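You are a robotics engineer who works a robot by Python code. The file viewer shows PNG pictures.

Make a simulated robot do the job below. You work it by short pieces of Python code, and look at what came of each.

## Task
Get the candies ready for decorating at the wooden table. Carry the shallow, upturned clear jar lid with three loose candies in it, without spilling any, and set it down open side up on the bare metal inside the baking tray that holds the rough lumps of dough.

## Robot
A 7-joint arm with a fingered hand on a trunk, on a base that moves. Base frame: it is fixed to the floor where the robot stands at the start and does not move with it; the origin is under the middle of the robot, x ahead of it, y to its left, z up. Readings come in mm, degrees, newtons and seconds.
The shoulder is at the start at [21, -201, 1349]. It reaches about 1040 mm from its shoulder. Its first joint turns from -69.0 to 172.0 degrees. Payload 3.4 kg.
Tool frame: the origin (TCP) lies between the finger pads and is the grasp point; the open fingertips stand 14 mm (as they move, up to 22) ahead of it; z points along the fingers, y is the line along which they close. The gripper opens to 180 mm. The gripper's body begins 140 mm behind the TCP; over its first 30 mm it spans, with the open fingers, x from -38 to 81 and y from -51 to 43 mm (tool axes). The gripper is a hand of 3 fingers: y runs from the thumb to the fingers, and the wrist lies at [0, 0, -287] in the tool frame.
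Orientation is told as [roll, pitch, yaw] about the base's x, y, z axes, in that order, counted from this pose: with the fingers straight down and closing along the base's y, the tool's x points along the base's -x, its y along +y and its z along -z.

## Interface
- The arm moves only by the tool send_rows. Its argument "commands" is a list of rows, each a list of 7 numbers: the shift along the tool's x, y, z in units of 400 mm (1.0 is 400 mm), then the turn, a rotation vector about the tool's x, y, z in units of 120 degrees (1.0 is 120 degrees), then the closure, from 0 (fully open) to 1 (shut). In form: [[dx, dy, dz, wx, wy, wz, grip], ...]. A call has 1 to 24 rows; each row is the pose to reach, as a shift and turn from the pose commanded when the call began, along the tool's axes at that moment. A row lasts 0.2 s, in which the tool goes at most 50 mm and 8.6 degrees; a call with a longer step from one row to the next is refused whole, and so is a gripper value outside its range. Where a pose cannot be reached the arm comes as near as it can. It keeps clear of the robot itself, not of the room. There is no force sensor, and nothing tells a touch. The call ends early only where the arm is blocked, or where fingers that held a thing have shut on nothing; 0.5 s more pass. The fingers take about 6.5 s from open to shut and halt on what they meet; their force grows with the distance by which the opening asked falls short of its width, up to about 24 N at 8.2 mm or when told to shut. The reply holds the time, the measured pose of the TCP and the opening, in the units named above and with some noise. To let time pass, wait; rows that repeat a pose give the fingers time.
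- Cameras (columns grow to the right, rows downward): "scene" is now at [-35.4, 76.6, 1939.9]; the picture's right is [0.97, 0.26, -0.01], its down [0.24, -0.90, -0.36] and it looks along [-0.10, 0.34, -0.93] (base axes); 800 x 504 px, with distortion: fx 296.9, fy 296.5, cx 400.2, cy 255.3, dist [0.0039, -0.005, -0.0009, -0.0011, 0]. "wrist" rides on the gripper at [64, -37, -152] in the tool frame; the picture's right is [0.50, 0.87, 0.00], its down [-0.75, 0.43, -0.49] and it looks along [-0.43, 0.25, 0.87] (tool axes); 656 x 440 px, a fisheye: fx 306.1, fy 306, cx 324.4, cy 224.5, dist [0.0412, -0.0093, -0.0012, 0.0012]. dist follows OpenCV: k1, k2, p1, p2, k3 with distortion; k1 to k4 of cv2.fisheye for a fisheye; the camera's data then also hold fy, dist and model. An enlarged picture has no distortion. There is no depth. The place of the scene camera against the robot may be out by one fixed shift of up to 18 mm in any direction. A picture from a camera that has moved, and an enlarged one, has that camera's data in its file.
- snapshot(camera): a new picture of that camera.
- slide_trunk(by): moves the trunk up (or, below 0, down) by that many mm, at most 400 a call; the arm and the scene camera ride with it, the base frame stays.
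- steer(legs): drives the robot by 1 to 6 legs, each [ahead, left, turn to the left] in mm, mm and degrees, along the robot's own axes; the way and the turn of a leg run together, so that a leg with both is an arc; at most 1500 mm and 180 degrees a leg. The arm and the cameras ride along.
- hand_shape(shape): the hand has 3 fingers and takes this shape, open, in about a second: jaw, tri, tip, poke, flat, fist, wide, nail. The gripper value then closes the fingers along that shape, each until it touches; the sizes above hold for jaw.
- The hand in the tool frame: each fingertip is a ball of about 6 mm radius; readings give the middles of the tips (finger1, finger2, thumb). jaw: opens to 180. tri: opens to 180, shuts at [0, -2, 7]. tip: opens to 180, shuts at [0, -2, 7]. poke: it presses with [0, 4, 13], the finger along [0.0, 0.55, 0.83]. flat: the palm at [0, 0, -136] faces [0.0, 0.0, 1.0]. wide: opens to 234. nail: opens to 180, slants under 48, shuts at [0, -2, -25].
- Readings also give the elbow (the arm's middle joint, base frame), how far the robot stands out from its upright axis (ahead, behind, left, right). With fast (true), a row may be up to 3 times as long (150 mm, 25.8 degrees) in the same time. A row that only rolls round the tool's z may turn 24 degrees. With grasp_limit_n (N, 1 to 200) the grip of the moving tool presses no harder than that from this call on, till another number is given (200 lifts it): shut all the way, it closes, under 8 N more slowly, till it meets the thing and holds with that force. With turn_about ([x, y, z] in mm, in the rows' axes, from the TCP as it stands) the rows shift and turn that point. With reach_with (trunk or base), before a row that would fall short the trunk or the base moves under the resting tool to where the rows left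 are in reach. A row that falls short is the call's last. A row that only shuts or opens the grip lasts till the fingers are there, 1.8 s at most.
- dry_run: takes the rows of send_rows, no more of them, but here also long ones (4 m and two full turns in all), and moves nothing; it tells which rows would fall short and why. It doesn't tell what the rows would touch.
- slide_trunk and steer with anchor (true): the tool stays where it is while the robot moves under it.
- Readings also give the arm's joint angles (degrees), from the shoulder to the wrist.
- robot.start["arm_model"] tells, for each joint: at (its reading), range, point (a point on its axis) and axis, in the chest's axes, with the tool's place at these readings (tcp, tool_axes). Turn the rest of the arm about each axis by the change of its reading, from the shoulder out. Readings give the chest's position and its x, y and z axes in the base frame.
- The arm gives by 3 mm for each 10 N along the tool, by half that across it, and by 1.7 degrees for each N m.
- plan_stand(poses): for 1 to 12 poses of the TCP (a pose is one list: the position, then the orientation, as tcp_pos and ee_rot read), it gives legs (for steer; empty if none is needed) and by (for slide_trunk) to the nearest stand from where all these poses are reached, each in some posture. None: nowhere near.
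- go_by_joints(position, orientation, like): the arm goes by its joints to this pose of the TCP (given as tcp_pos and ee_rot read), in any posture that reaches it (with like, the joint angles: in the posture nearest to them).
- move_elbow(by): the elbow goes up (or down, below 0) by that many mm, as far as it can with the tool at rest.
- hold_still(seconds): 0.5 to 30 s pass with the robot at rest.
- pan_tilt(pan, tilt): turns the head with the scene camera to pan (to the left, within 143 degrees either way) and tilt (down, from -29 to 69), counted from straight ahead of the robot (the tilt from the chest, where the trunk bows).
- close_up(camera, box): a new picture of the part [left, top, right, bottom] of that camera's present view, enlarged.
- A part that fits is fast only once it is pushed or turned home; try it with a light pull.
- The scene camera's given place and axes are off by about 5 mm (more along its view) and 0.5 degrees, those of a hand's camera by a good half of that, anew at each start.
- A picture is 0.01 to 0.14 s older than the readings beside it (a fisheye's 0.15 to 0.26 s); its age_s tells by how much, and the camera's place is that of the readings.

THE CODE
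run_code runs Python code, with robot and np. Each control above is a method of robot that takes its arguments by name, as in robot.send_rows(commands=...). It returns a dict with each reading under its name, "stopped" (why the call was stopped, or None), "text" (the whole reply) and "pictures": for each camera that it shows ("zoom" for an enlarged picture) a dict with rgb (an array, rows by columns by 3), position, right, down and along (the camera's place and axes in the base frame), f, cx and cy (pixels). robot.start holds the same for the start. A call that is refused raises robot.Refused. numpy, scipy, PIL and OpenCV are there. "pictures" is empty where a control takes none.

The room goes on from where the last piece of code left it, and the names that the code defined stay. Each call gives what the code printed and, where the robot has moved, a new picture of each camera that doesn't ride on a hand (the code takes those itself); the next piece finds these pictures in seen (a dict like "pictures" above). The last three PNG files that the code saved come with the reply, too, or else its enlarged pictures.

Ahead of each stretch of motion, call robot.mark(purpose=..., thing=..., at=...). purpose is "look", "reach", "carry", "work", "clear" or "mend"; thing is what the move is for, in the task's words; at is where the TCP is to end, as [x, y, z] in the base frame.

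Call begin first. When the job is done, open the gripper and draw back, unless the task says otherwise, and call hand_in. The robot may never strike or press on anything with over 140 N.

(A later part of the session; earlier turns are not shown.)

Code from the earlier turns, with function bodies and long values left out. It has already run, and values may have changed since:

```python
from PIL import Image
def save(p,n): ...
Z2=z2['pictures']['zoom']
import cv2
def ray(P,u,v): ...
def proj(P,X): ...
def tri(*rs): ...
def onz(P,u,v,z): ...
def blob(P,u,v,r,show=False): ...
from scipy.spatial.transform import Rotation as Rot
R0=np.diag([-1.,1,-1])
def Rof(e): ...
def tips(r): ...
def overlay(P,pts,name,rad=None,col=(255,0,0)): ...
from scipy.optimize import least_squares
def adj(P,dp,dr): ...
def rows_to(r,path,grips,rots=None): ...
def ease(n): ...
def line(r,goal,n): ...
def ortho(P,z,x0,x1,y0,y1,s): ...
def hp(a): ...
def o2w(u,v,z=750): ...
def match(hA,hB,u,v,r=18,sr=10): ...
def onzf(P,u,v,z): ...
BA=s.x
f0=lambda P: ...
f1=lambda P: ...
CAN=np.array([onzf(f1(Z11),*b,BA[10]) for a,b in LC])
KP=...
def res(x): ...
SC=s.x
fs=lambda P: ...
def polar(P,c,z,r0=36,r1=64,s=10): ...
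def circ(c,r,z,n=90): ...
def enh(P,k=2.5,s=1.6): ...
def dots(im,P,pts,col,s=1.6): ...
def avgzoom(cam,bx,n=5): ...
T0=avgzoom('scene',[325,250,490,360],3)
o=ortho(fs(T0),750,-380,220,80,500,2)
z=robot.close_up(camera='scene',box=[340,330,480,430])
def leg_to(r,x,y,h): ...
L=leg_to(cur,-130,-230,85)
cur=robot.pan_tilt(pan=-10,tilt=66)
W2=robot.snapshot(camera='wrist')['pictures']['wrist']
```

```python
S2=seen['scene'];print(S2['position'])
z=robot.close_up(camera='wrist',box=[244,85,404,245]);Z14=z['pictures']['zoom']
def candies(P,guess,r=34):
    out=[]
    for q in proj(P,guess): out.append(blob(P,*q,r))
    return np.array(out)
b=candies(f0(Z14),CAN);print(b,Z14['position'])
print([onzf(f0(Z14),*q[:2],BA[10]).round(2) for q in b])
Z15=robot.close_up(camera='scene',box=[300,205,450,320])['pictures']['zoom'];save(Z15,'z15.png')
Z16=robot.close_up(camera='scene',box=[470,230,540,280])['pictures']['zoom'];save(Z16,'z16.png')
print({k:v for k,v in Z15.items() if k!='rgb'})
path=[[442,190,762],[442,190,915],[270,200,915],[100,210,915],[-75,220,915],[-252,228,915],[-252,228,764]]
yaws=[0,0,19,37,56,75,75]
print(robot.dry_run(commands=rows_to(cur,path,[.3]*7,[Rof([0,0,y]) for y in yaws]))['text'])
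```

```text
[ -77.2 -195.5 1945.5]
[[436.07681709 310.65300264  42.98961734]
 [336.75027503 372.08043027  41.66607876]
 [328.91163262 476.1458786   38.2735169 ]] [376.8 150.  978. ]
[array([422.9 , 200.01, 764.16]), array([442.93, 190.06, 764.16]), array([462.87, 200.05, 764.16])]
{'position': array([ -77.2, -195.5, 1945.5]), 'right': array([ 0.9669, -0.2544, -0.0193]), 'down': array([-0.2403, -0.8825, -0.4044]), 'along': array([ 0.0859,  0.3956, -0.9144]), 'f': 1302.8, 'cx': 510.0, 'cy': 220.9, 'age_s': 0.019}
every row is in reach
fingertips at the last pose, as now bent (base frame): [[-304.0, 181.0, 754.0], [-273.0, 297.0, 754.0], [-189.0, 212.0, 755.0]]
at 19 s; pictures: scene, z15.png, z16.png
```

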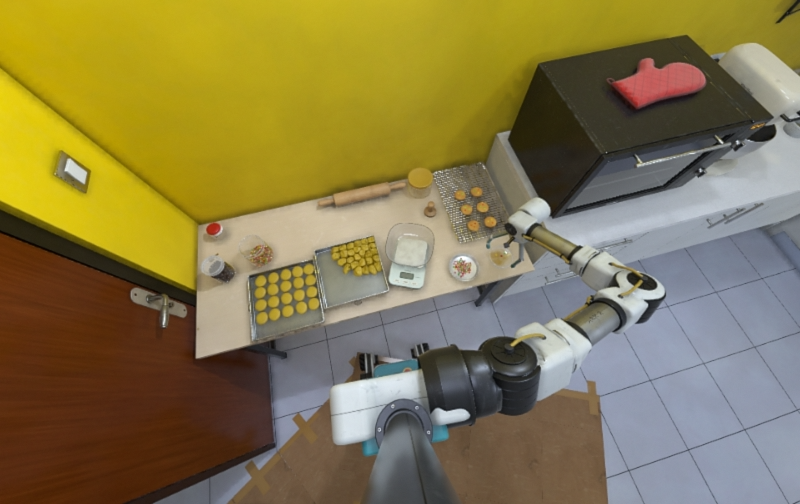

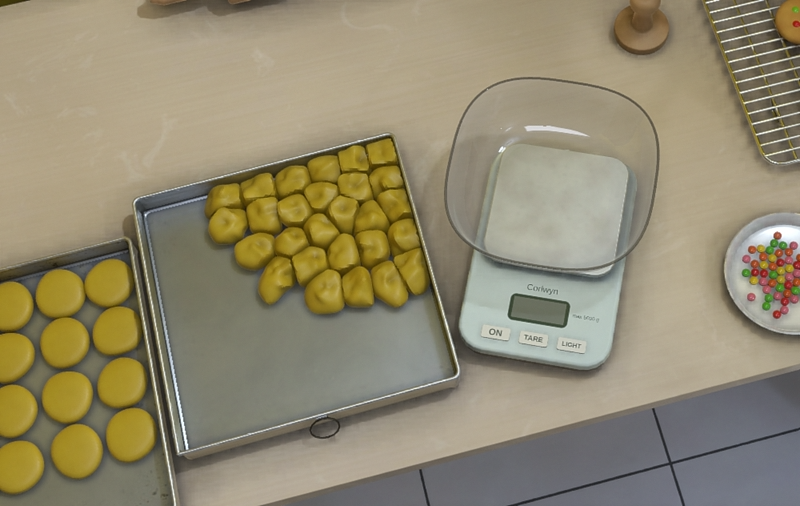

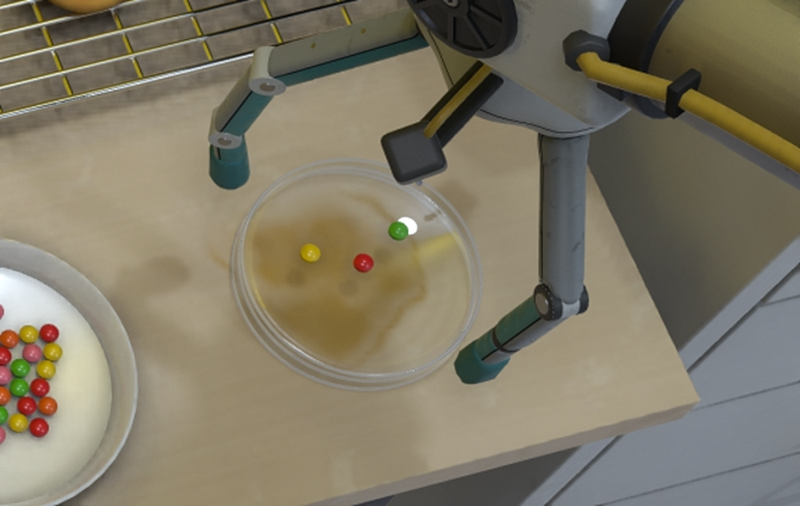

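```python
HOV=dict(cur)
robot.mark(purpose='reach',thing='clear jar lid with three candies',at=[441.5,189.3,765.5])
n=8;e0=np.array(cur['ee_rot'])
cur=robot.send_rows(commands=rows_to(cur,line(cur,[441.5,189.3,765.5],n),[0.345]*n,[Rof(e0*(1-e)) for e in ease(n)]))
print(cur['stopped'],cur['text'])
Z17=robot.close_up(camera='wrist',box=[160,80,490,330])['pictures']['zoom'];overlay(f0(Z17),tips(cur),'z17.png',6)
Z18=robot.close_up(camera='wrist',box=[225,110,425,300])['pictures']['zoom'];save(Z18,'z18.png')
Z19=robot.close_up(camera='scene',box=[470,230,540,280])['pictures']['zoom'];save(Z19,'z19.png')
b=candies(f0(Z18),CAN);print(b)
print([onzf(f0(Z18),*q[:2],BA[10]).round(2) for q in b])
```

```text
None t: 21.3
tcp_pos: [437.4, 192.0, 765.2]
ee_rot: [0.3, 0.0, -0.1]
gripper_width: 118.8
shape: jaw
fingertips: [[55.9, 31.8, 7.9], [-55.4, 31.6, 8.7], [-0.7, -64.8, 8.6]]
joint angles: [46.1, 69.0, -78.2, 90.7, 71.7, -61.0, 20.6]
elbow: [428.9, -125.0, 1239.5]
joints allow a turn about the tool's z of: [150.0, -190.0]
trunk travel left (down, up): [-455.0, 87.0]
robot x, y, heading: [-126.1, -228.8, 85.2]
stands out: [520.0, 285.0, 259.0, 643.0]
chest position: [-105.1, -232.2, 1352.4]
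chest axes: [[0.0817, 0.9967, -0.0026], [-0.9965, 0.0817, 0.0192], [0.0193, 0.001, 0.9998]]
head pan, tilt: [-10.1, 66.0]
[[417.24054884 289.13174055  47.02783313]
 [312.37315244 351.31535407  43.86188496]
 [306.64539301 453.0877193   39.19392186]]
[array([423.55, 200.83, 764.16]), array([443.53, 190.86, 764.16]), array([463.47, 200.88, 764.16])]
at 21 s; pictures: scene, z17.png, z18.png, z19.png
```

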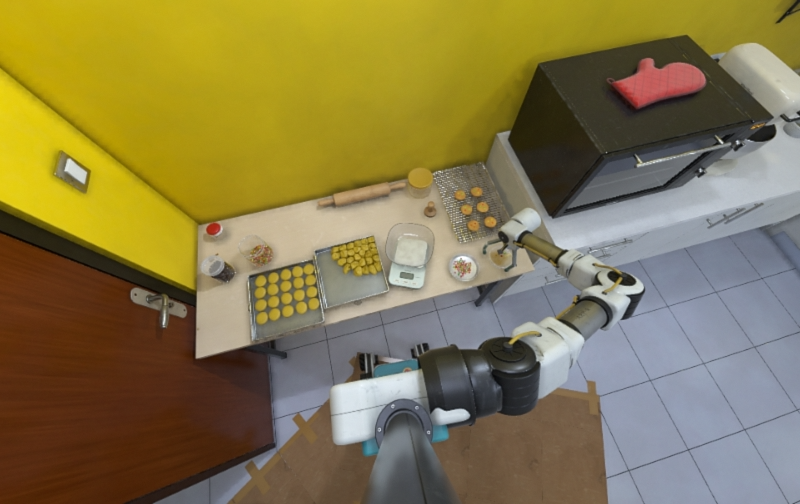

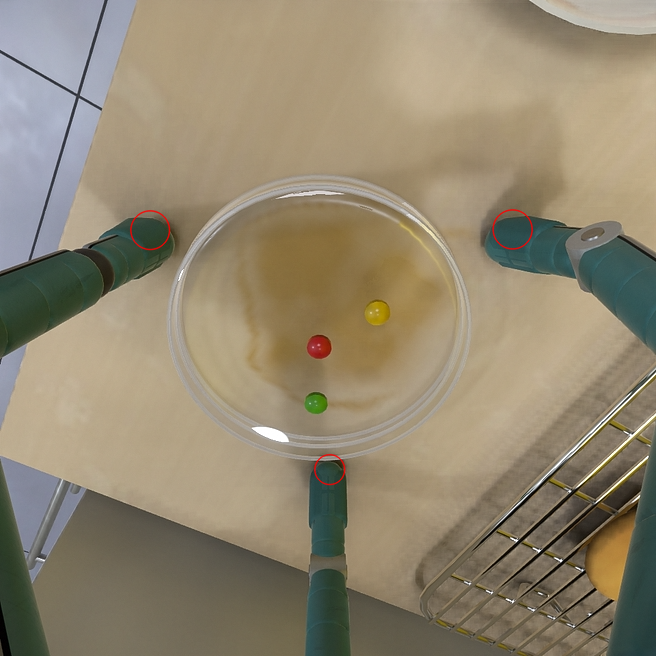

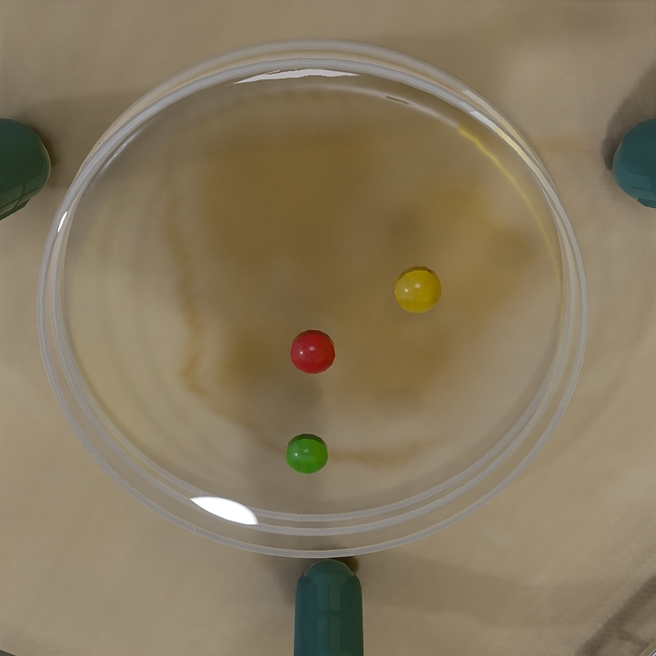

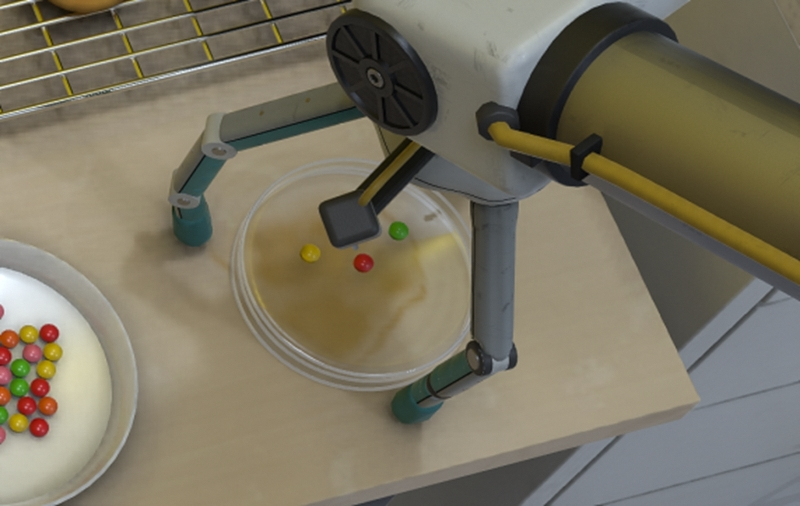

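```python
bs=[blob(Z19,*q,16) for q in [(310.5,253),(363,263),(398.5,230.5)]];print(bs)
KP2=[(Z19,bs[i][:2],CAN[i]) for i in range(3)]+[(Z19,(699.5,401),KP[3][2]),(Z19,(49,332.5),KP[5][2]),(Z15,(777.5,235.5),KP[6][2])]
ring=onzf(fs(Z2),270.5,406.5,748);print(ring)
KP2.append((Z15,(324.5,427),ring))
def res(x):
    out=list((x[0:3]-SC[:3])/5)+list(x[3:6]/.4)
    for P,a,X in KP2: out+=list((proj(adj(P,x[:3],x[3:]),X)[0]-a)/1.)
    return np.array(out)
s=least_squares(res,np.zeros(6));SC2=s.x;print(SC2.round(2),s.fun.round(1))
fs2=lambda P:adj(P,SC2[:3],SC2[3:])
# tip spheres
ims=[]
TZ=[]
for X in tips(cur):
    q=proj(f0(robot.snapshot(camera='wrist')['pictures']['wrist']),X)[0]
    P=f0(robot.close_up(camera='wrist',box=[int(q[0]-35),int(q[1]-35),int(q[0]+35),int(q[1]+35)])['pictures']['zoom']);TZ.append(P)
    overlay(P,[X],'t.png',6);ims.append(np.array(Image.open('t.png')))
Image.fromarray(np.hstack(ims)).save('t.png')
P=fs2(Z19);overlay(P,tips(cur),'t2.png',6);Image.open('t2.png').crop((140,150,520,450)).resize((1140,900),Image.BICUBIC).save('t2.png')
print(tips(cur))
print('tray rim',[tri(ray(fs(Z2),*a),ray(fs2(Z15),*b)) for a,b in [((219,95),(135,199)),((479,155),(391,134)),((413,430),(458,376)),((133,358),(178,455))]])
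print('tray foot',onz(fs2(Z15),188,460,746.5),'bowl',tri(ray(fs(Z2),727,285),ray(fs2(Z15),658,150)))
```

```text
[(309.8281505728314, 253.3529732678669, np.float64(19.722441048627633)), (362.53995006242195, 262.6554307116105, np.float64(18.437867513470433)), (397.87049808429117, 230.13639846743294, np.float64(16.641201909113953))]
[-191.36141122  152.01638865  748.        ]
[ -1.63  -5.05 -12.95  -0.02   0.1    0.27] [-0.3 -0.6  0.2 -0.   0.2  0.7 -0.2 -0.6  0.6 -0.2  0.5  0.4 -0.4  1.  -0.9 -0.7  0.2 -1.2  0.6  1.4]
[[381.55565802 223.93844357 757.46661194]
 [492.85514675 223.54838033 756.66557571]
 [437.9869818  127.24479445 756.26082743]]
tray rim [(array([-326.2,  421.4,  769.7]), [0.5, 0.5]), (array([-64.9, 429.9, 762.6]), [0.9, 0.9]), (array([-59.8, 164.8, 763.1]), [0.1, 0.1]), (array([-326.6,  160.1,  754.4]), [0.4, 0.4])]
tray foot [-320.3  155.5  746.5] bowl (array([213.2, 394.7, 650.6]), [2.0, 2.0])
at 21 s; pictures: t.png, t2.png
```

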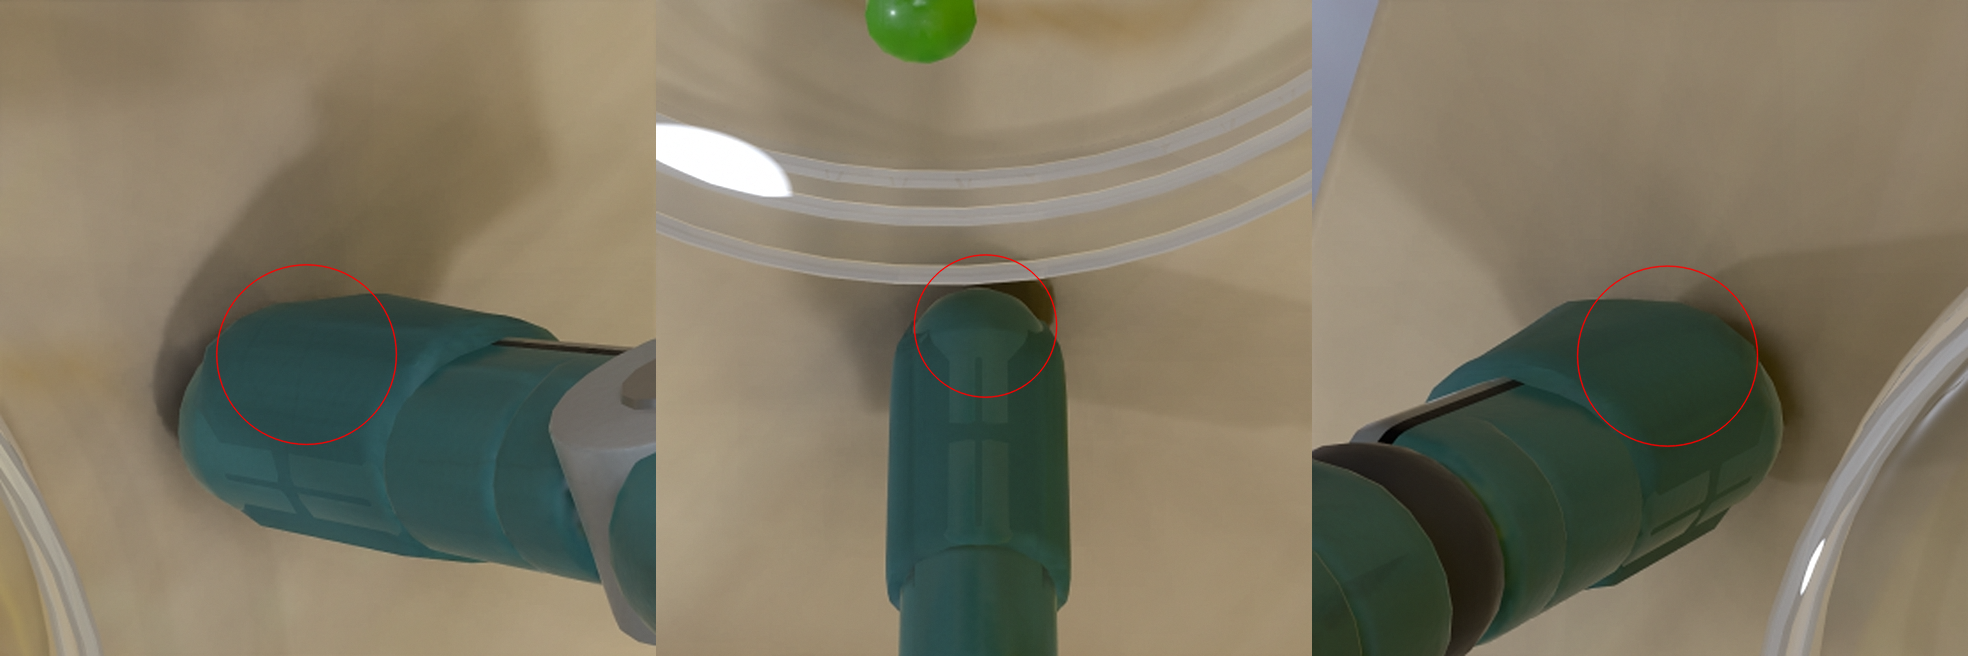

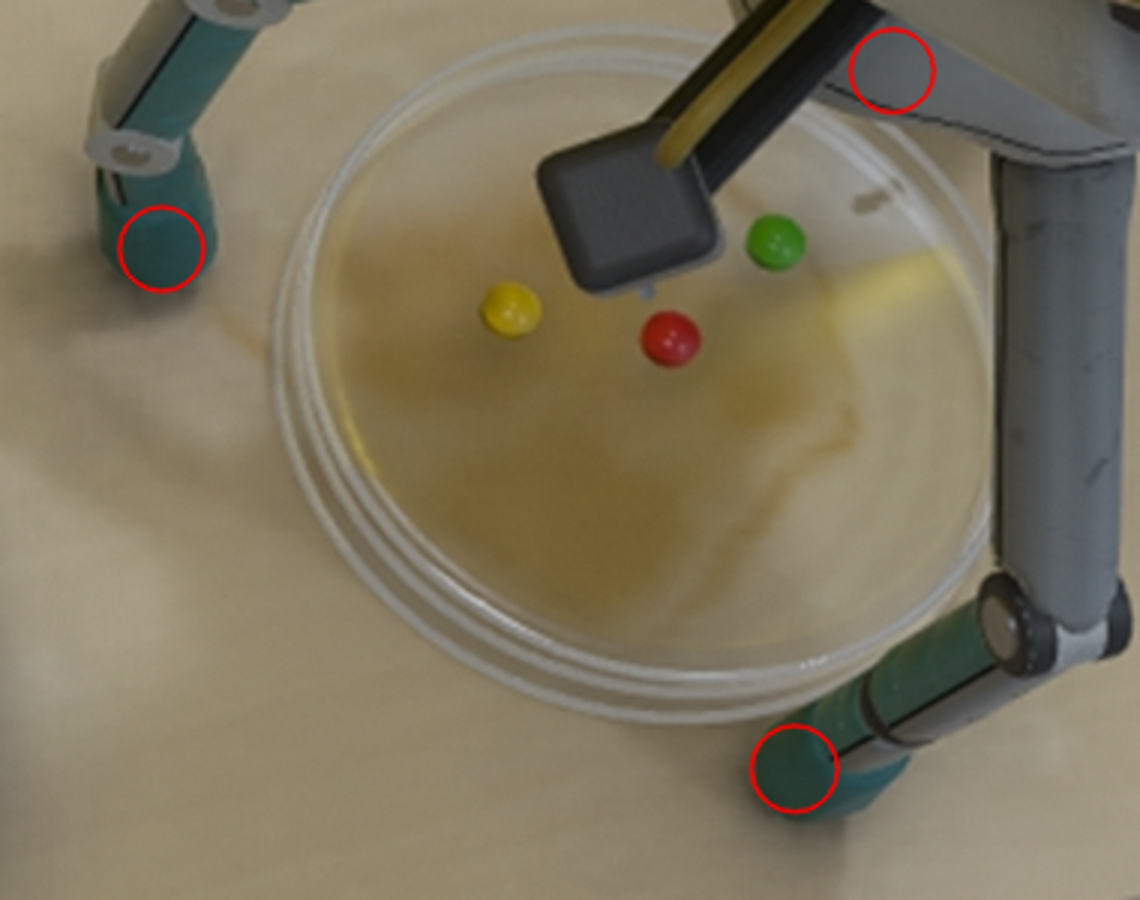

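```python
for zz in (752,754,756):
    T=np.array([onzf(P,*q,zz) for P,q in zip(TZ,[(258,425),(322,350),(388,415)])])
    c=T.mean(0);print(zz,T.round(1).tolist(),c.round(1),np.linalg.norm(T-c,axis=1).round(1))
print([P['position'] for P in TZ],Z18['position'])
# lid rings in this view
def ringfit(views,x0):
    def res(x):
        return np.concatenate([[np.hypot(*(onzf(P,*q,x[2])[:2]-x[:2]))-x[3] for q in qs] for P,qs in views])
    s=least_squares(res,x0);return s.x.round(2),np.abs(s.fun).max().round(2)
Image.fromarray(np.vstack([polar(f0(Z18),[443.5,190.9],761),polar(f0(Z18),[443.5,190.9],754),polar(f0(Z18),[443.5,190.9],748)])).save('pol.png')
ims=[]
for zz in (830,850,870):
    a=ortho(fs(T0),zz,-80,230,170,470,1.6);b_=ortho(fs2(Z15),zz,-80,230,170,470,1.6)
    ims.append((a//2+b_//2))
Image.fromarray(np.hstack(ims)).save('bowl.png')
```

```text
752 [[387.3, 226.6, 752.0], [499.0, 226.4, 752.0], [442.4, 129.9, 752.0]] [442.9 194.3 752. ] [64.3 64.6 64.4]
754 [[387.2, 225.8, 754.0], [497.5, 225.5, 754.0], [441.6, 130.2, 754.0]] [442.1 193.8 754. ] [63.5 63.8 63.6]
756 [[387.0, 224.9, 756.0], [496.0, 224.7, 756.0], [440.8, 130.5, 756.0]] [441.3 193.4 756. ] [62.7 63.  62.8]
[array([375. , 154.4, 916.3]), array([375. , 154.4, 916.3]), array([375. , 154.4, 916.3])] [375.  154.4 916.3]
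at 21 s; pictures: pol.png, bowl.png
```

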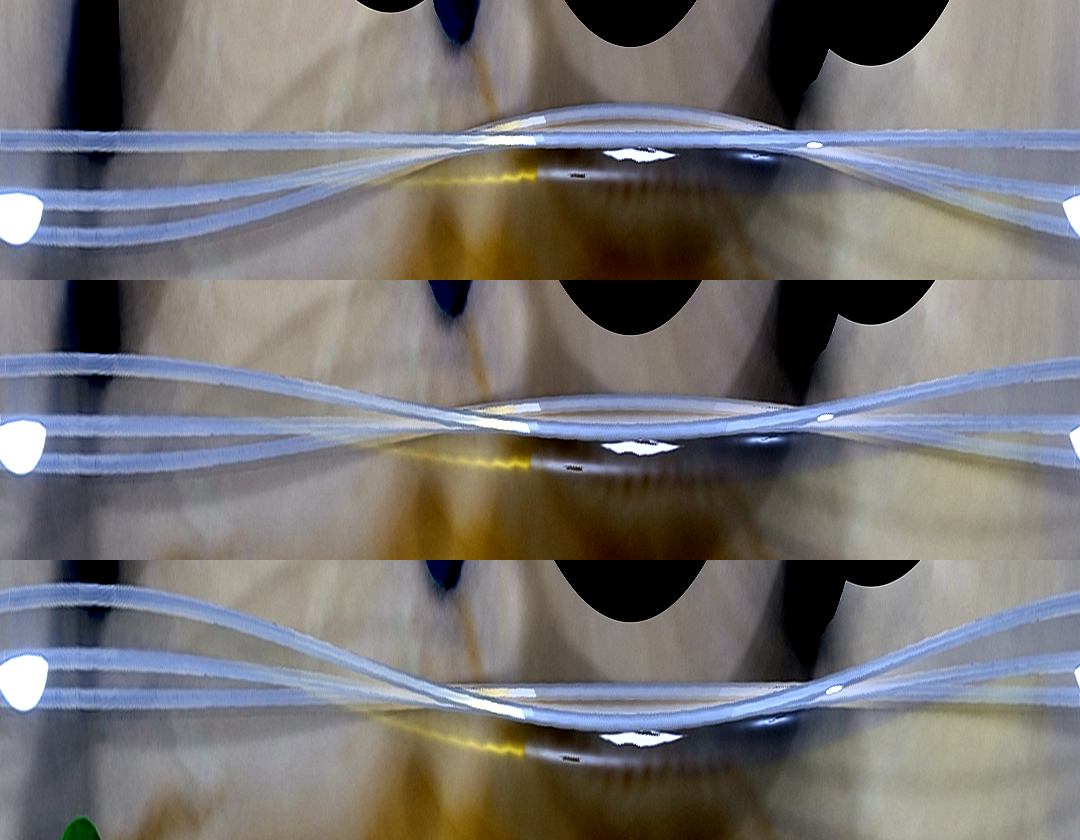

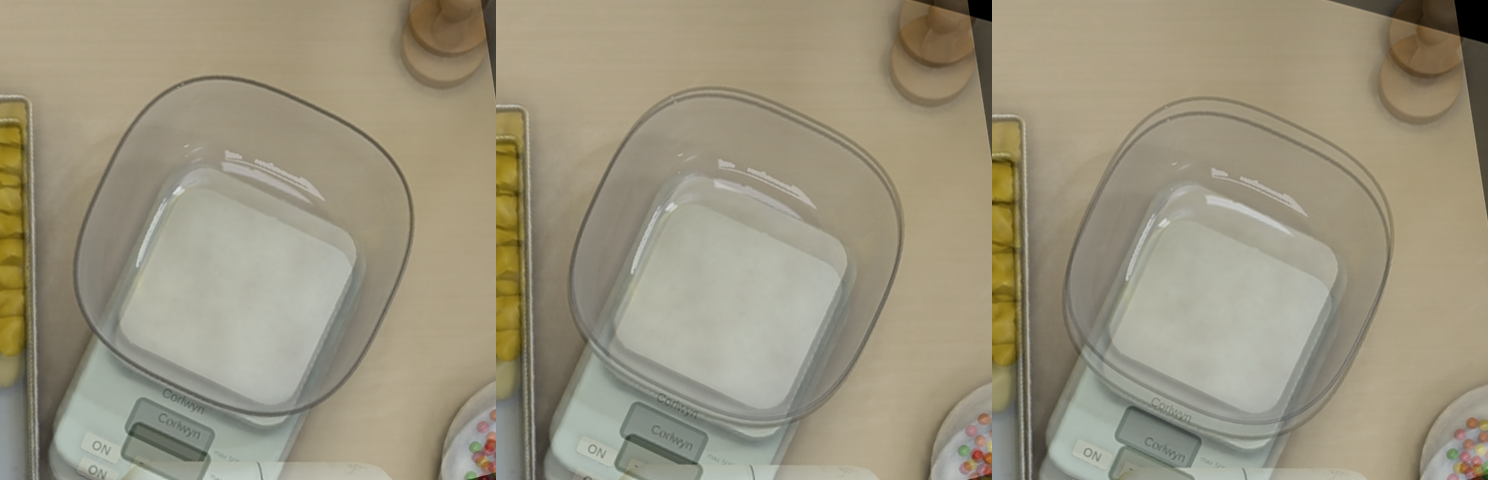

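```python
p0=np.array(cur['tcp_pos']);g=p0+[1.0,-3.1,1.3]
robot.mark(purpose='reach',thing='clear jar lid with three candies',at=g.tolist())
cur=robot.send_rows(commands=rows_to(cur,[p0+(g-p0)*.6,g,g,g],[.345,.345,.345,1.0]),grasp_limit_n=5)
print(cur['stopped'],cur['text'])
def find_candies(P):
    hsv=cv2.cvtColor(P['rgb'],cv2.COLOR_RGB2HSV);h,s_,v=[hsv[...,i].astype(int) for i in range(3)]
    out=[]
    for m in ((h>=19)&(h<=32)&(s_>200),((h<6)|(h>170))&(s_>160),(h>40)&(h<68)&(s_>140)):
        m=cv2.morphologyEx((m&(v>40)).astype(np.uint8),cv2.MORPH_OPEN,np.ones((3,3),np.uint8))
        cs,_=cv2.findContours(m,cv2.RETR_EXTERNAL,cv2.CHAIN_APPROX_NONE)
        if not cs: out.append((np.nan,)*3);continue
        c=cv2.convexHull(max(cs,key=cv2.contourArea));M=cv2.moments(c)
        out.append((M['m10']/M['m00'],M['m01']/M['m00'],2*np.sqrt(M['m00']/np.pi)))
    return np.array(out)
Z20=robot.close_up(camera='wrist',box=[205,95,445,315])['pictures']['zoom'];save(Z20,'z20.png')
b=find_candies(Z20);print(b.round(1),[onzf(f0(Z20),*q[:2],BA[10]).round(2) for q in b])
Z21=robot.close_up(camera='scene',box=[470,230,540,280])['pictures']['zoom'];save(Z21,'z21.png')
```

```text
None t: 23.4
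tcp_pos: [438.1, 188.5, 765.9]
ee_rot: [0.3, 0.0, -0.1]
gripper_width: 97.3
shape: jaw
fingertips: [[48.3, 26.9, 7.4], [-47.4, 27.9, 8.1], [0.0, -55.1, 6.5]]
joint angles: [45.9, 69.5, -78.2, 91.2, 71.7, -60.9, 20.6]
elbow: [430.6, -135.5, 1242.0]
joints allow a turn about the tool's z of: [150.0, -190.0]
trunk travel left (down, up): [-455.0, 87.0]
robot x, y, heading: [-126.1, -228.8, 85.2]
stands out: [517.0, 285.0, 259.0, 645.0]
chest position: [-105.0, -232.2, 1352.4]
chest axes: [[0.0817, 0.9967, -0.0026], [-0.9965, 0.0817, 0.0192], [0.0194, 0.001, 0.9998]]
head pan, tilt: [-10.1, 66.0]
[[417.  304.2  34.8]
 [329.5 355.4  31.1]
 [325.2 436.4  30.6]] [array([424.25, 202.21, 764.16]), array([444.78, 191.95, 764.16]), array([464.44, 202.14, 764.16])]
at 23 s; pictures: scene, z20.png, z21.png
```

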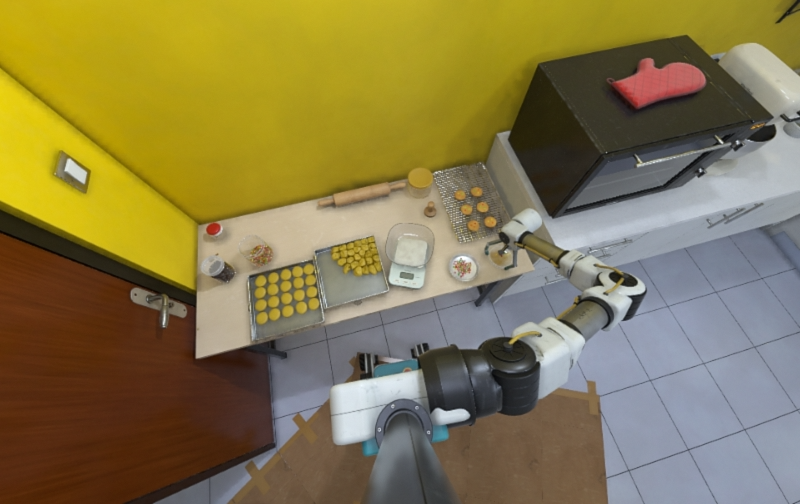

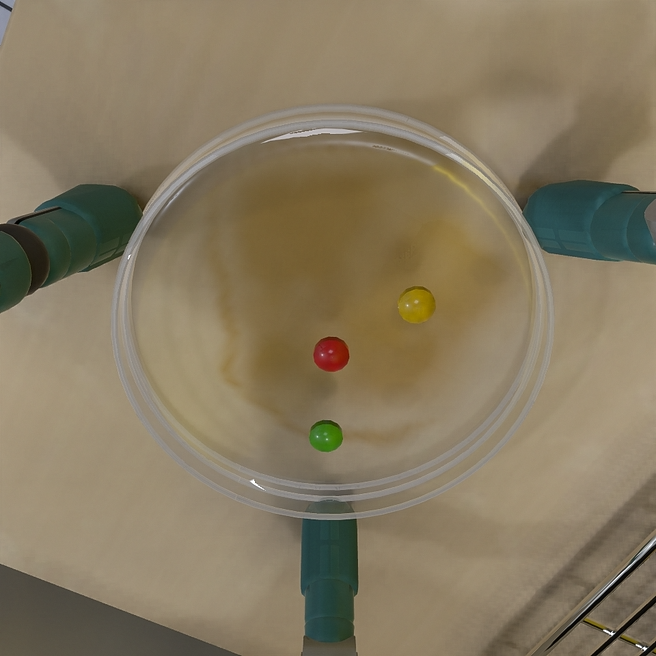

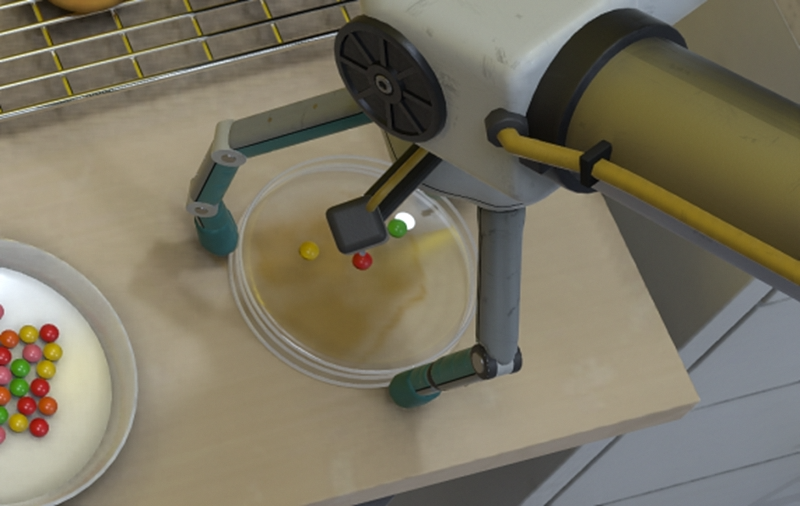

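```python
import time
GR=dict(cur)
Wg=f0(robot.snapshot(camera='wrist')['pictures']['wrist'])
LIDC=np.array([444.6,192.0])
MASK=np.zeros(Wg['rgb'].shape[:2],np.uint8);cv2.fillPoly(MASK,[proj(Wg,circ(LIDC,56,764)).round().astype(np.int32)],1)
def track():
    w=robot.snapshot(camera='wrist');P=w['pictures']['wrist'];Q=dict(P);Q['rgb']=P['rgb']*MASK[...,None]
    b=find_candies(Q)
    return np.array([onzf(Wg,*q[:2],BA[10])[:2]-LIDC if np.isfinite(q[0]) else [np.nan]*2 for q in b]),P
print(track()[0].round(1).tolist())
robot.mark(purpose='carry',thing='clear jar lid with three candies',at=[-255,226,768])
p0=np.array(cur['tcp_pos'])
cur=robot.send_rows(commands=rows_to(cur,line(cur,p0+[0,0,15],6),[1.0]*6))
print(cur['stopped'],cur['text'])
for i in range(3):
    c_,P=track();print(c_.round(1).tolist())
Z22=robot.close_up(camera='wrist',box=[205,95,445,315])['pictures']['zoom'];save(Z22,'z22.png')
Z23=robot.close_up(camera='scene',box=[470,230,540,280])['pictures']['zoom'];save(Z23,'z23.png')
```

```text
[[-20.8, 10.5], [-0.2, -0.5], [19.2, 9.8]]
None t: 25.0
tcp_pos: [438.0, 187.1, 780.6]
ee_rot: [0.3, 0.1, -0.1]
gripper_width: 97.3
shape: jaw
fingertips: [[48.3, 26.9, 7.4], [-47.4, 27.9, 8.1], [0.0, -55.1, 6.5]]
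joint angles: [46.6, 70.7, -77.5, 93.1, 72.1, -62.3, 20.9]
elbow: [435.3, -134.5, 1245.2]
joints allow a turn about the tool's z of: [150.0, -190.0]
trunk travel left (down, up): [-455.0, 87.0]
robot x, y, heading: [-126.1, -228.8, 85.2]
stands out: [517.0, 285.0, 259.0, 649.0]
chest position: [-105.0, -232.2, 1352.4]
chest axes: [[0.0816, 0.9967, -0.0026], [-0.9965, 0.0817, 0.0192], [0.0194, 0.001, 0.9998]]
head pan, tilt: [-10.1, 66.0]
[[-21.6, 11.2], [-0.3, -0.5], [19.2, 9.8]]
[[-21.6, 10.9], [-0.2, -0.5], [19.2, 9.8]]
[[-21.6, 10.9], [-0.3, -0.5], [19.2, 9.7]]
at 25 s; pictures: scene, z22.png, z23.png
```

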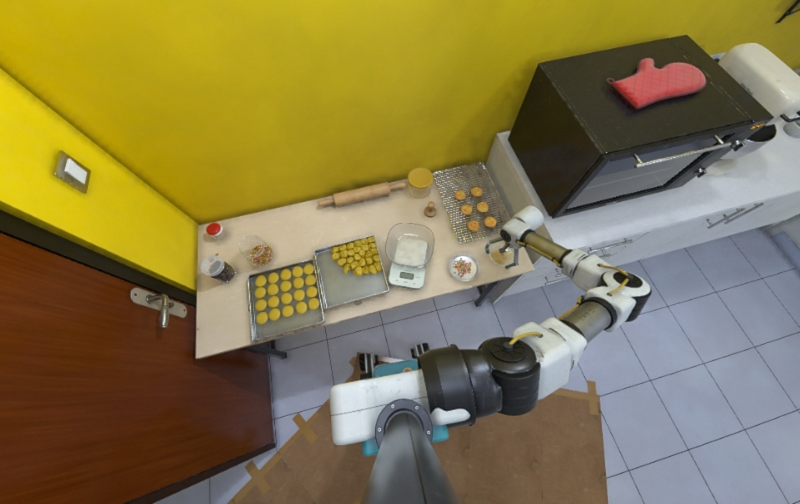

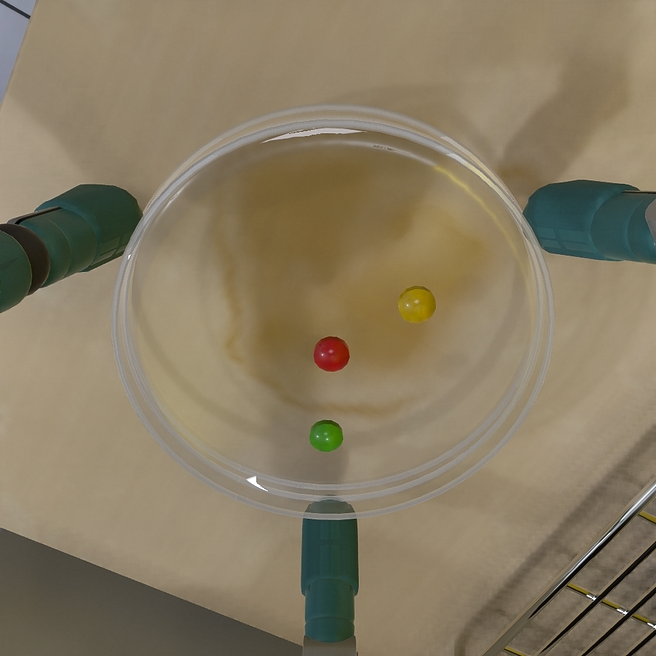

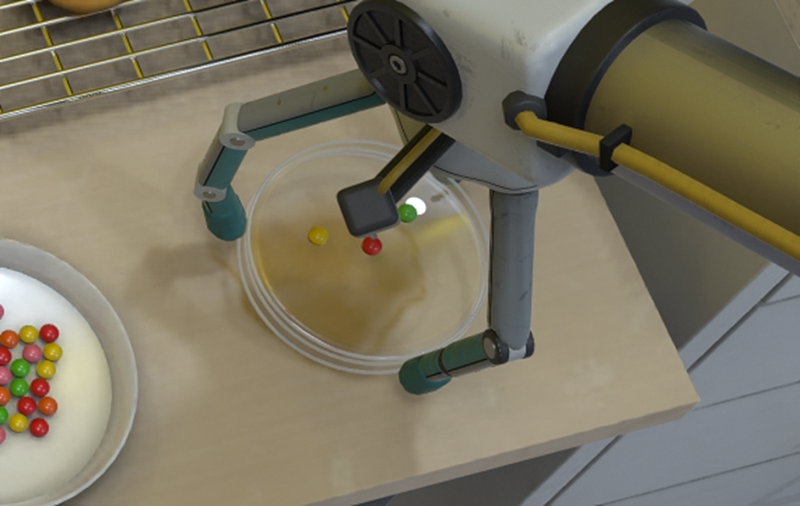

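```python
def sm(t): t=np.clip(t,0,1);return t*t*(3-2*t)
def yawed(r,a): return Rot.from_euler('z',a,degrees=True).as_matrix()@Rof(r['ee_rot'])
n=15;t=np.arange(1,n+1)/n;p0=np.array(cur['tcp_pos']);g=np.array([290,195,880.])
path=[np.r_[p0[:2]+(g-p0)[:2]*sm(u),p0[2]+(g-p0)[2]*sm(u/.75)] for u in t]
cur=robot.send_rows(commands=rows_to(cur,path,[1.]*n,[yawed(cur,15*sm(u)) for u in t]))
print(cur['stopped'],cur['text'])
c_,P=track();print(c_.round(1).tolist());W3=P;save(P,'w3.png')
Z24=robot.close_up(camera='wrist',box=[205,95,445,315])['pictures']['zoom'];save(Z24,'z24.png')
print(find_candies(Z22).round(1),find_candies(Z24).round(1))
```

```text
None t: 28.3
tcp_pos: [291.6, 195.5, 880.6]
ee_rot: [0.2, 0.2, 14.7]
gripper_width: 97.3
shape: jaw
fingertips: [[48.3, 26.9, 7.4], [-47.4, 27.9, 8.1], [0.0, -55.1, 6.5]]
joint angles: [53.9, 70.0, -76.4, 116.8, 68.9, -77.6, 28.3]
elbow: [435.3, -121.9, 1261.8]
joints allow a turn about the tool's z of: [150.0, -200.0]
trunk travel left (down, up): [-455.0, 87.0]
robot x, y, heading: [-126.1, -228.8, 85.2]
stands out: [527.0, 284.0, 259.0, 652.0]
chest position: [-104.2, -230.9, 1353.2]
chest axes: [[0.0817, 0.9967, -0.0025], [-0.9965, 0.0817, 0.0187], [0.0189, 0.001, 0.9998]]
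head pan, tilt: [-10.1, 66.0]
[[-20.2, 10.6], [-0.4, -0.5], [19.3, 9.5]]
[[416.6 303.8  35.7]
 [329.8 355.1  31.5]
 [325.5 436.3  30.8]] [[417.5 305.8  32.7]
 [329.  354.3  30.2]
 [325.2 435.9  30.6]]
at 28 s; pictures: scene, w3.png, z24.png
```

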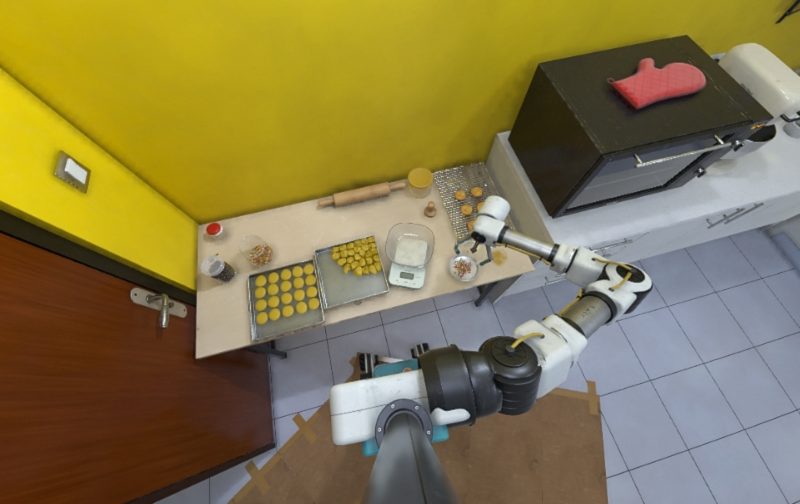

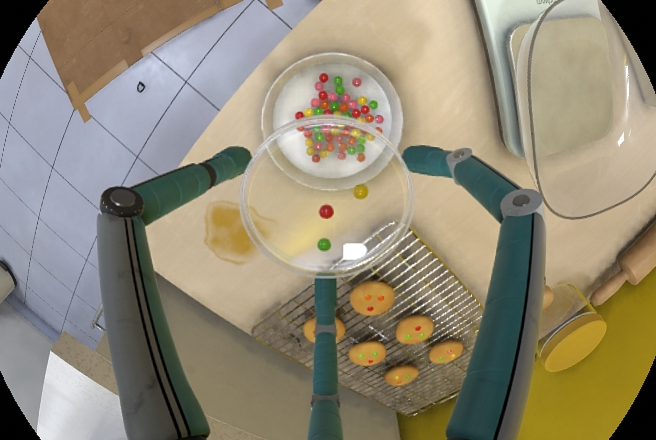

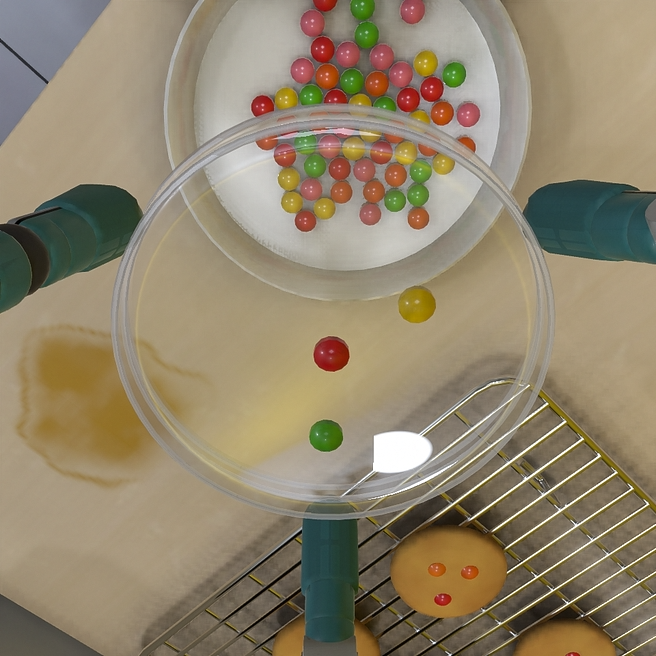

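```python
n=24;t=np.arange(1,n+1)/n;p0=np.array(cur['tcp_pos']);g=np.array([-254.5,227,812.])
path=[np.r_[p0[:2]+(g-p0)[:2]*sm(u),p0[2]+(g-p0)[2]*sm((u-.68)/.32)] for u in t]
rows=rows_to(cur,path,[1.]*n,[yawed(cur,60.3*sm(u)) for u in t])
d=robot.dry_run(commands=rows);print(d['text'])
if 'every row is in reach' in d['text']:
    cur=robot.send_rows(commands=rows)
    print(cur['stopped'],cur['text'])
    c_,P=track();print(c_.round(1).tolist());W4=P;save(P,'w4.png')
    Z25=robot.close_up(camera='wrist',box=[170,30,490,320])['pictures']['zoom'];save(Z25,'z25.png')
    Z26=robot.close_up(camera='scene',box=[285,230,405,320])['pictures']['zoom'];save(Z26,'z26.png')
```

```text
every row is in reach
fingertips at the last pose, as now bent (base frame): [[-295.0, 186.0, 802.0], [-270.0, 278.0, 801.0], [-202.0, 211.0, 802.0]]
None t: 34.3
tcp_pos: [-256.0, 224.7, 808.6]
ee_rot: [0.3, 0.3, 75.3]
gripper_width: 97.6
shape: jaw
fingertips: [[49.2, 28.2, 6.9], [-47.4, 27.9, 8.1], [0.0, -55.1, 6.5]]
joint angles: [58.1, 0.6, -94.5, 86.8, 58.3, -84.7, 9.3]
elbow: [69.7, 103.9, 1144.3]
joints allow a turn about the tool's z of: [210.0, -190.0]
trunk travel left (down, up): [-455.0, 87.0]
robot x, y, heading: [-126.1, -228.8, 85.2]
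stands out: [526.0, 282.0, 259.0, 281.0]
chest position: [-109.8, -229.6, 1353.3]
chest axes: [[0.0816, 0.9967, -0.0032], [-0.9966, 0.0817, 0.0145], [0.0148, 0.002, 0.9999]]
head pan, tilt: [-10.1, 66.0]
[[-20.4, 10.1], [-0.7, -0.4], [19.2, 9.7]]
at 34 s; pictures: scene, w4.png, z25.png, z26.png
```

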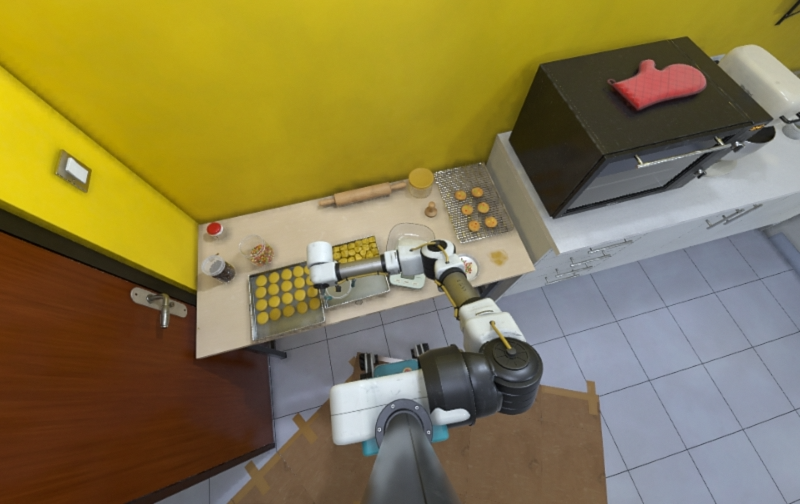

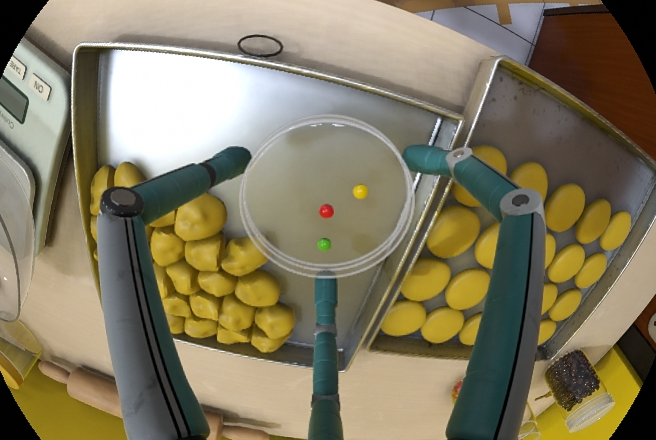

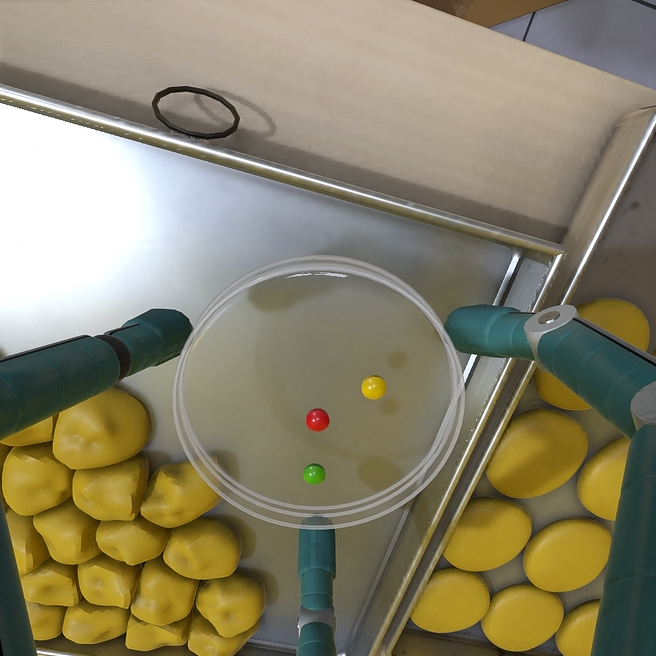

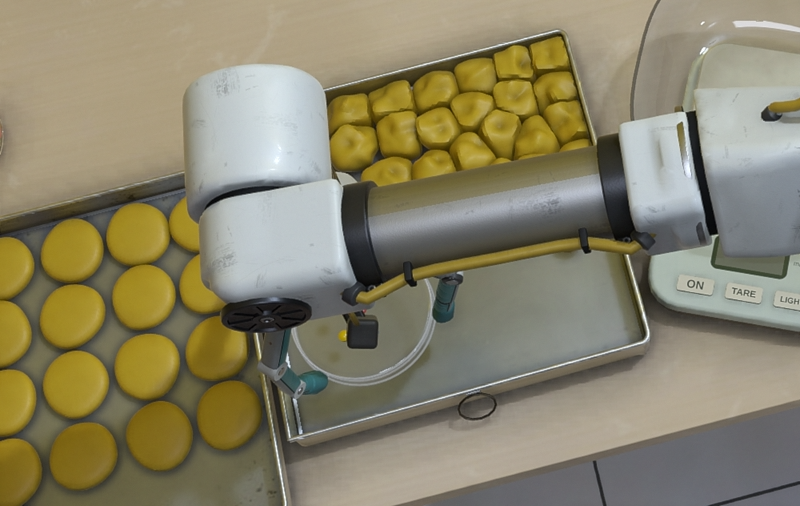

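```python
def fw(P,r):
    R=Rof(r['ee_rot'])@R0.T
    return adj(P,R@np.array([-5.3,-2.2,3.5]),R@BA[0:3])
P=fw(Z25,cur)
print('red candy',onzf(P,317.5,420,cur['tcp_pos'][2]+2.5),'ring',onzf(P,196,112,751.5),ring)
o=ortho(P,752,-350,-150,130,330,5)
c=np.array(cur['tcp_pos'][:2])
px=lambda X:(int((X[0]+350)*5),int((330-X[1])*5))
cv2.circle(o,px(c),52*5,(255,0,0),1,cv2.LINE_AA)
for a in (105,225,345):
    u=np.array([np.cos(np.radians(a)),np.sin(np.radians(a))]);cv2.circle(o,px(c+66*u),8*5,(255,0,255),1,cv2.LINE_AA)
Image.fromarray(o).save('foot.png')
print('corner',tri(ray(P,559,254),ray(adj(fs2(Z15),np.array([-4.6,-1.1,3.5]),np.zeros(3)),178,455)))
print('floor corner',tri(ray(P,516,255),ray(adj(fs2(Z15),np.array([-4.6,-1.1,3.5]),np.zeros(3)),187,450)))
```

```text
red candy [-255.08502335  224.1335196   811.1       ] ring [-188.57048461  145.62691925  751.5       ] [-191.36141122  152.01638865  748.        ]
corner (array([-328.2,  154.4,  772. ]), [0.5, 0.5])
floor corner (array([-321.5,  160.7,  755.7]), [2.2, 2.2])
at 34 s; pictures: foot.png
```

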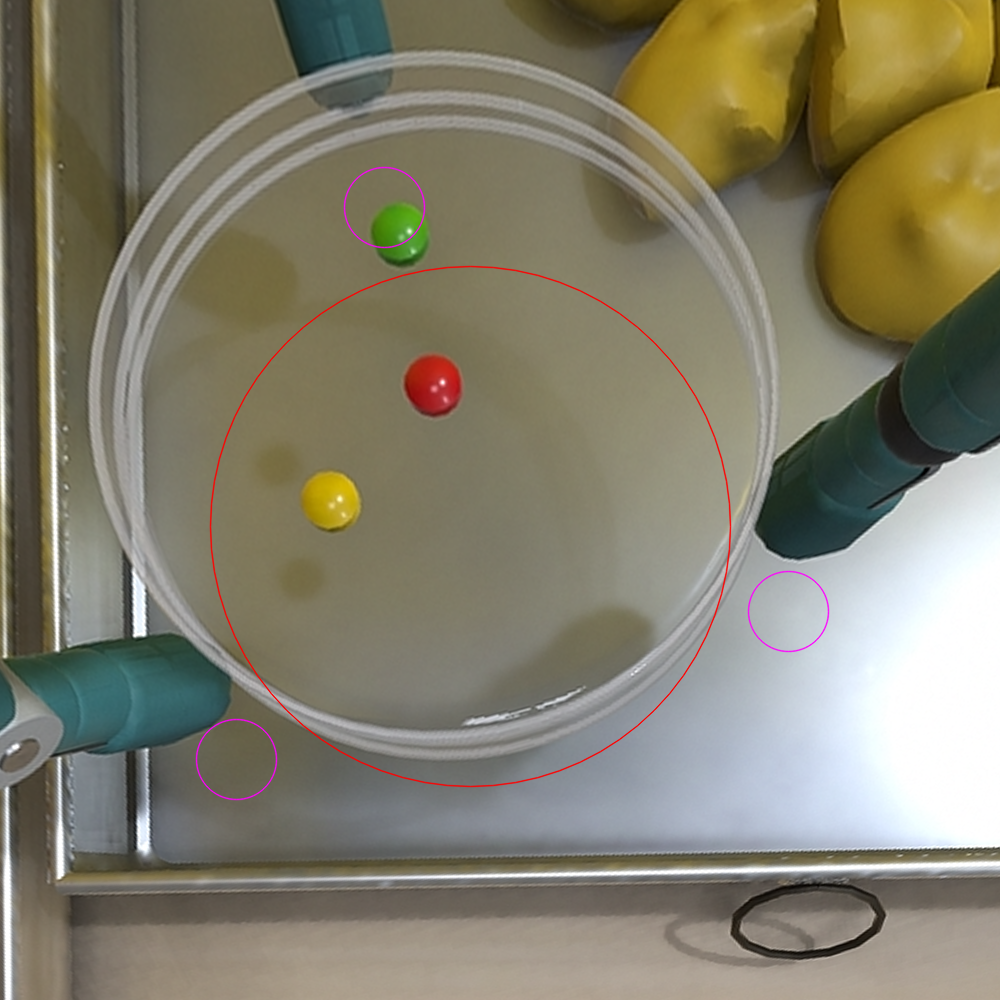

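```python
HOV2=dict(cur);PH=fw(Z25,cur)
n=11;t=np.arange(1,n+1)/n;p0=np.array(cur['tcp_pos']);g=np.array([-252.5,227,766.5])
robot.mark(purpose='carry',thing='clear jar lid with three candies, onto the bare metal of the baking tray',at=g.tolist())
zf=lambda u:1-(1-u)**3*(1+3*u)
path=[np.r_[p0[:2]+(g-p0)[:2]*sm(u/.5),p0[2]+(g-p0)[2]*zf(u)] for u in t]
cur=robot.send_rows(commands=rows_to(cur,path,[1.]*n))
print(cur['stopped'],cur['text'])
c_,P=track();print(c_.round(1).tolist())
Z27=robot.close_up(camera='wrist',box=[170,30,490,320])['pictures']['zoom'];save(Z27,'z27.png')
Z28=robot.close_up(camera='wrist',box=[205,95,445,315])['pictures']['zoom'];save(Z28,'z28.png');print(find_candies(Z28).round(1))
Z29=robot.close_up(camera='scene',box=[305,265,375,315])['pictures']['zoom'];save(Z29,'z29.png')
```

```text
None t: 36.6
tcp_pos: [-251.8, 226.7, 767.4]
ee_rot: [-0.1, 0.1, 75.3]
gripper_width: 97.1
shape: jaw
fingertips: [[47.6, 27.6, 7.4], [-48.4, 27.9, 7.0], [0.0, -55.1, 6.5]]
joint angles: [55.5, -0.4, -96.5, 81.5, 56.1, -81.0, 7.0]
elbow: [65.1, 93.7, 1126.1]
joints allow a turn about the tool's z of: [210.0, -190.0]
trunk travel left (down, up): [-455.0, 87.0]
robot x, y, heading: [-126.1, -228.7, 85.2]
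stands out: [528.0, 282.0, 259.0, 281.0]
chest position: [-109.8, -229.9, 1353.3]
chest axes: [[0.0817, 0.9967, -0.003], [-0.9965, 0.0817, 0.0146], [0.0148, 0.0018, 0.9999]]
head pan, tilt: [-10.1, 66.0]
[[-19.7, 10.6], [-0.1, -0.6], [20.1, 9.5]]
[[ 76.1 535.8 211.4]
 [329.7 355.2  33.7]
 [323.9 436.8  31.5]]
at 37 s; pictures: scene, z27.png, z28.png, z29.png
```

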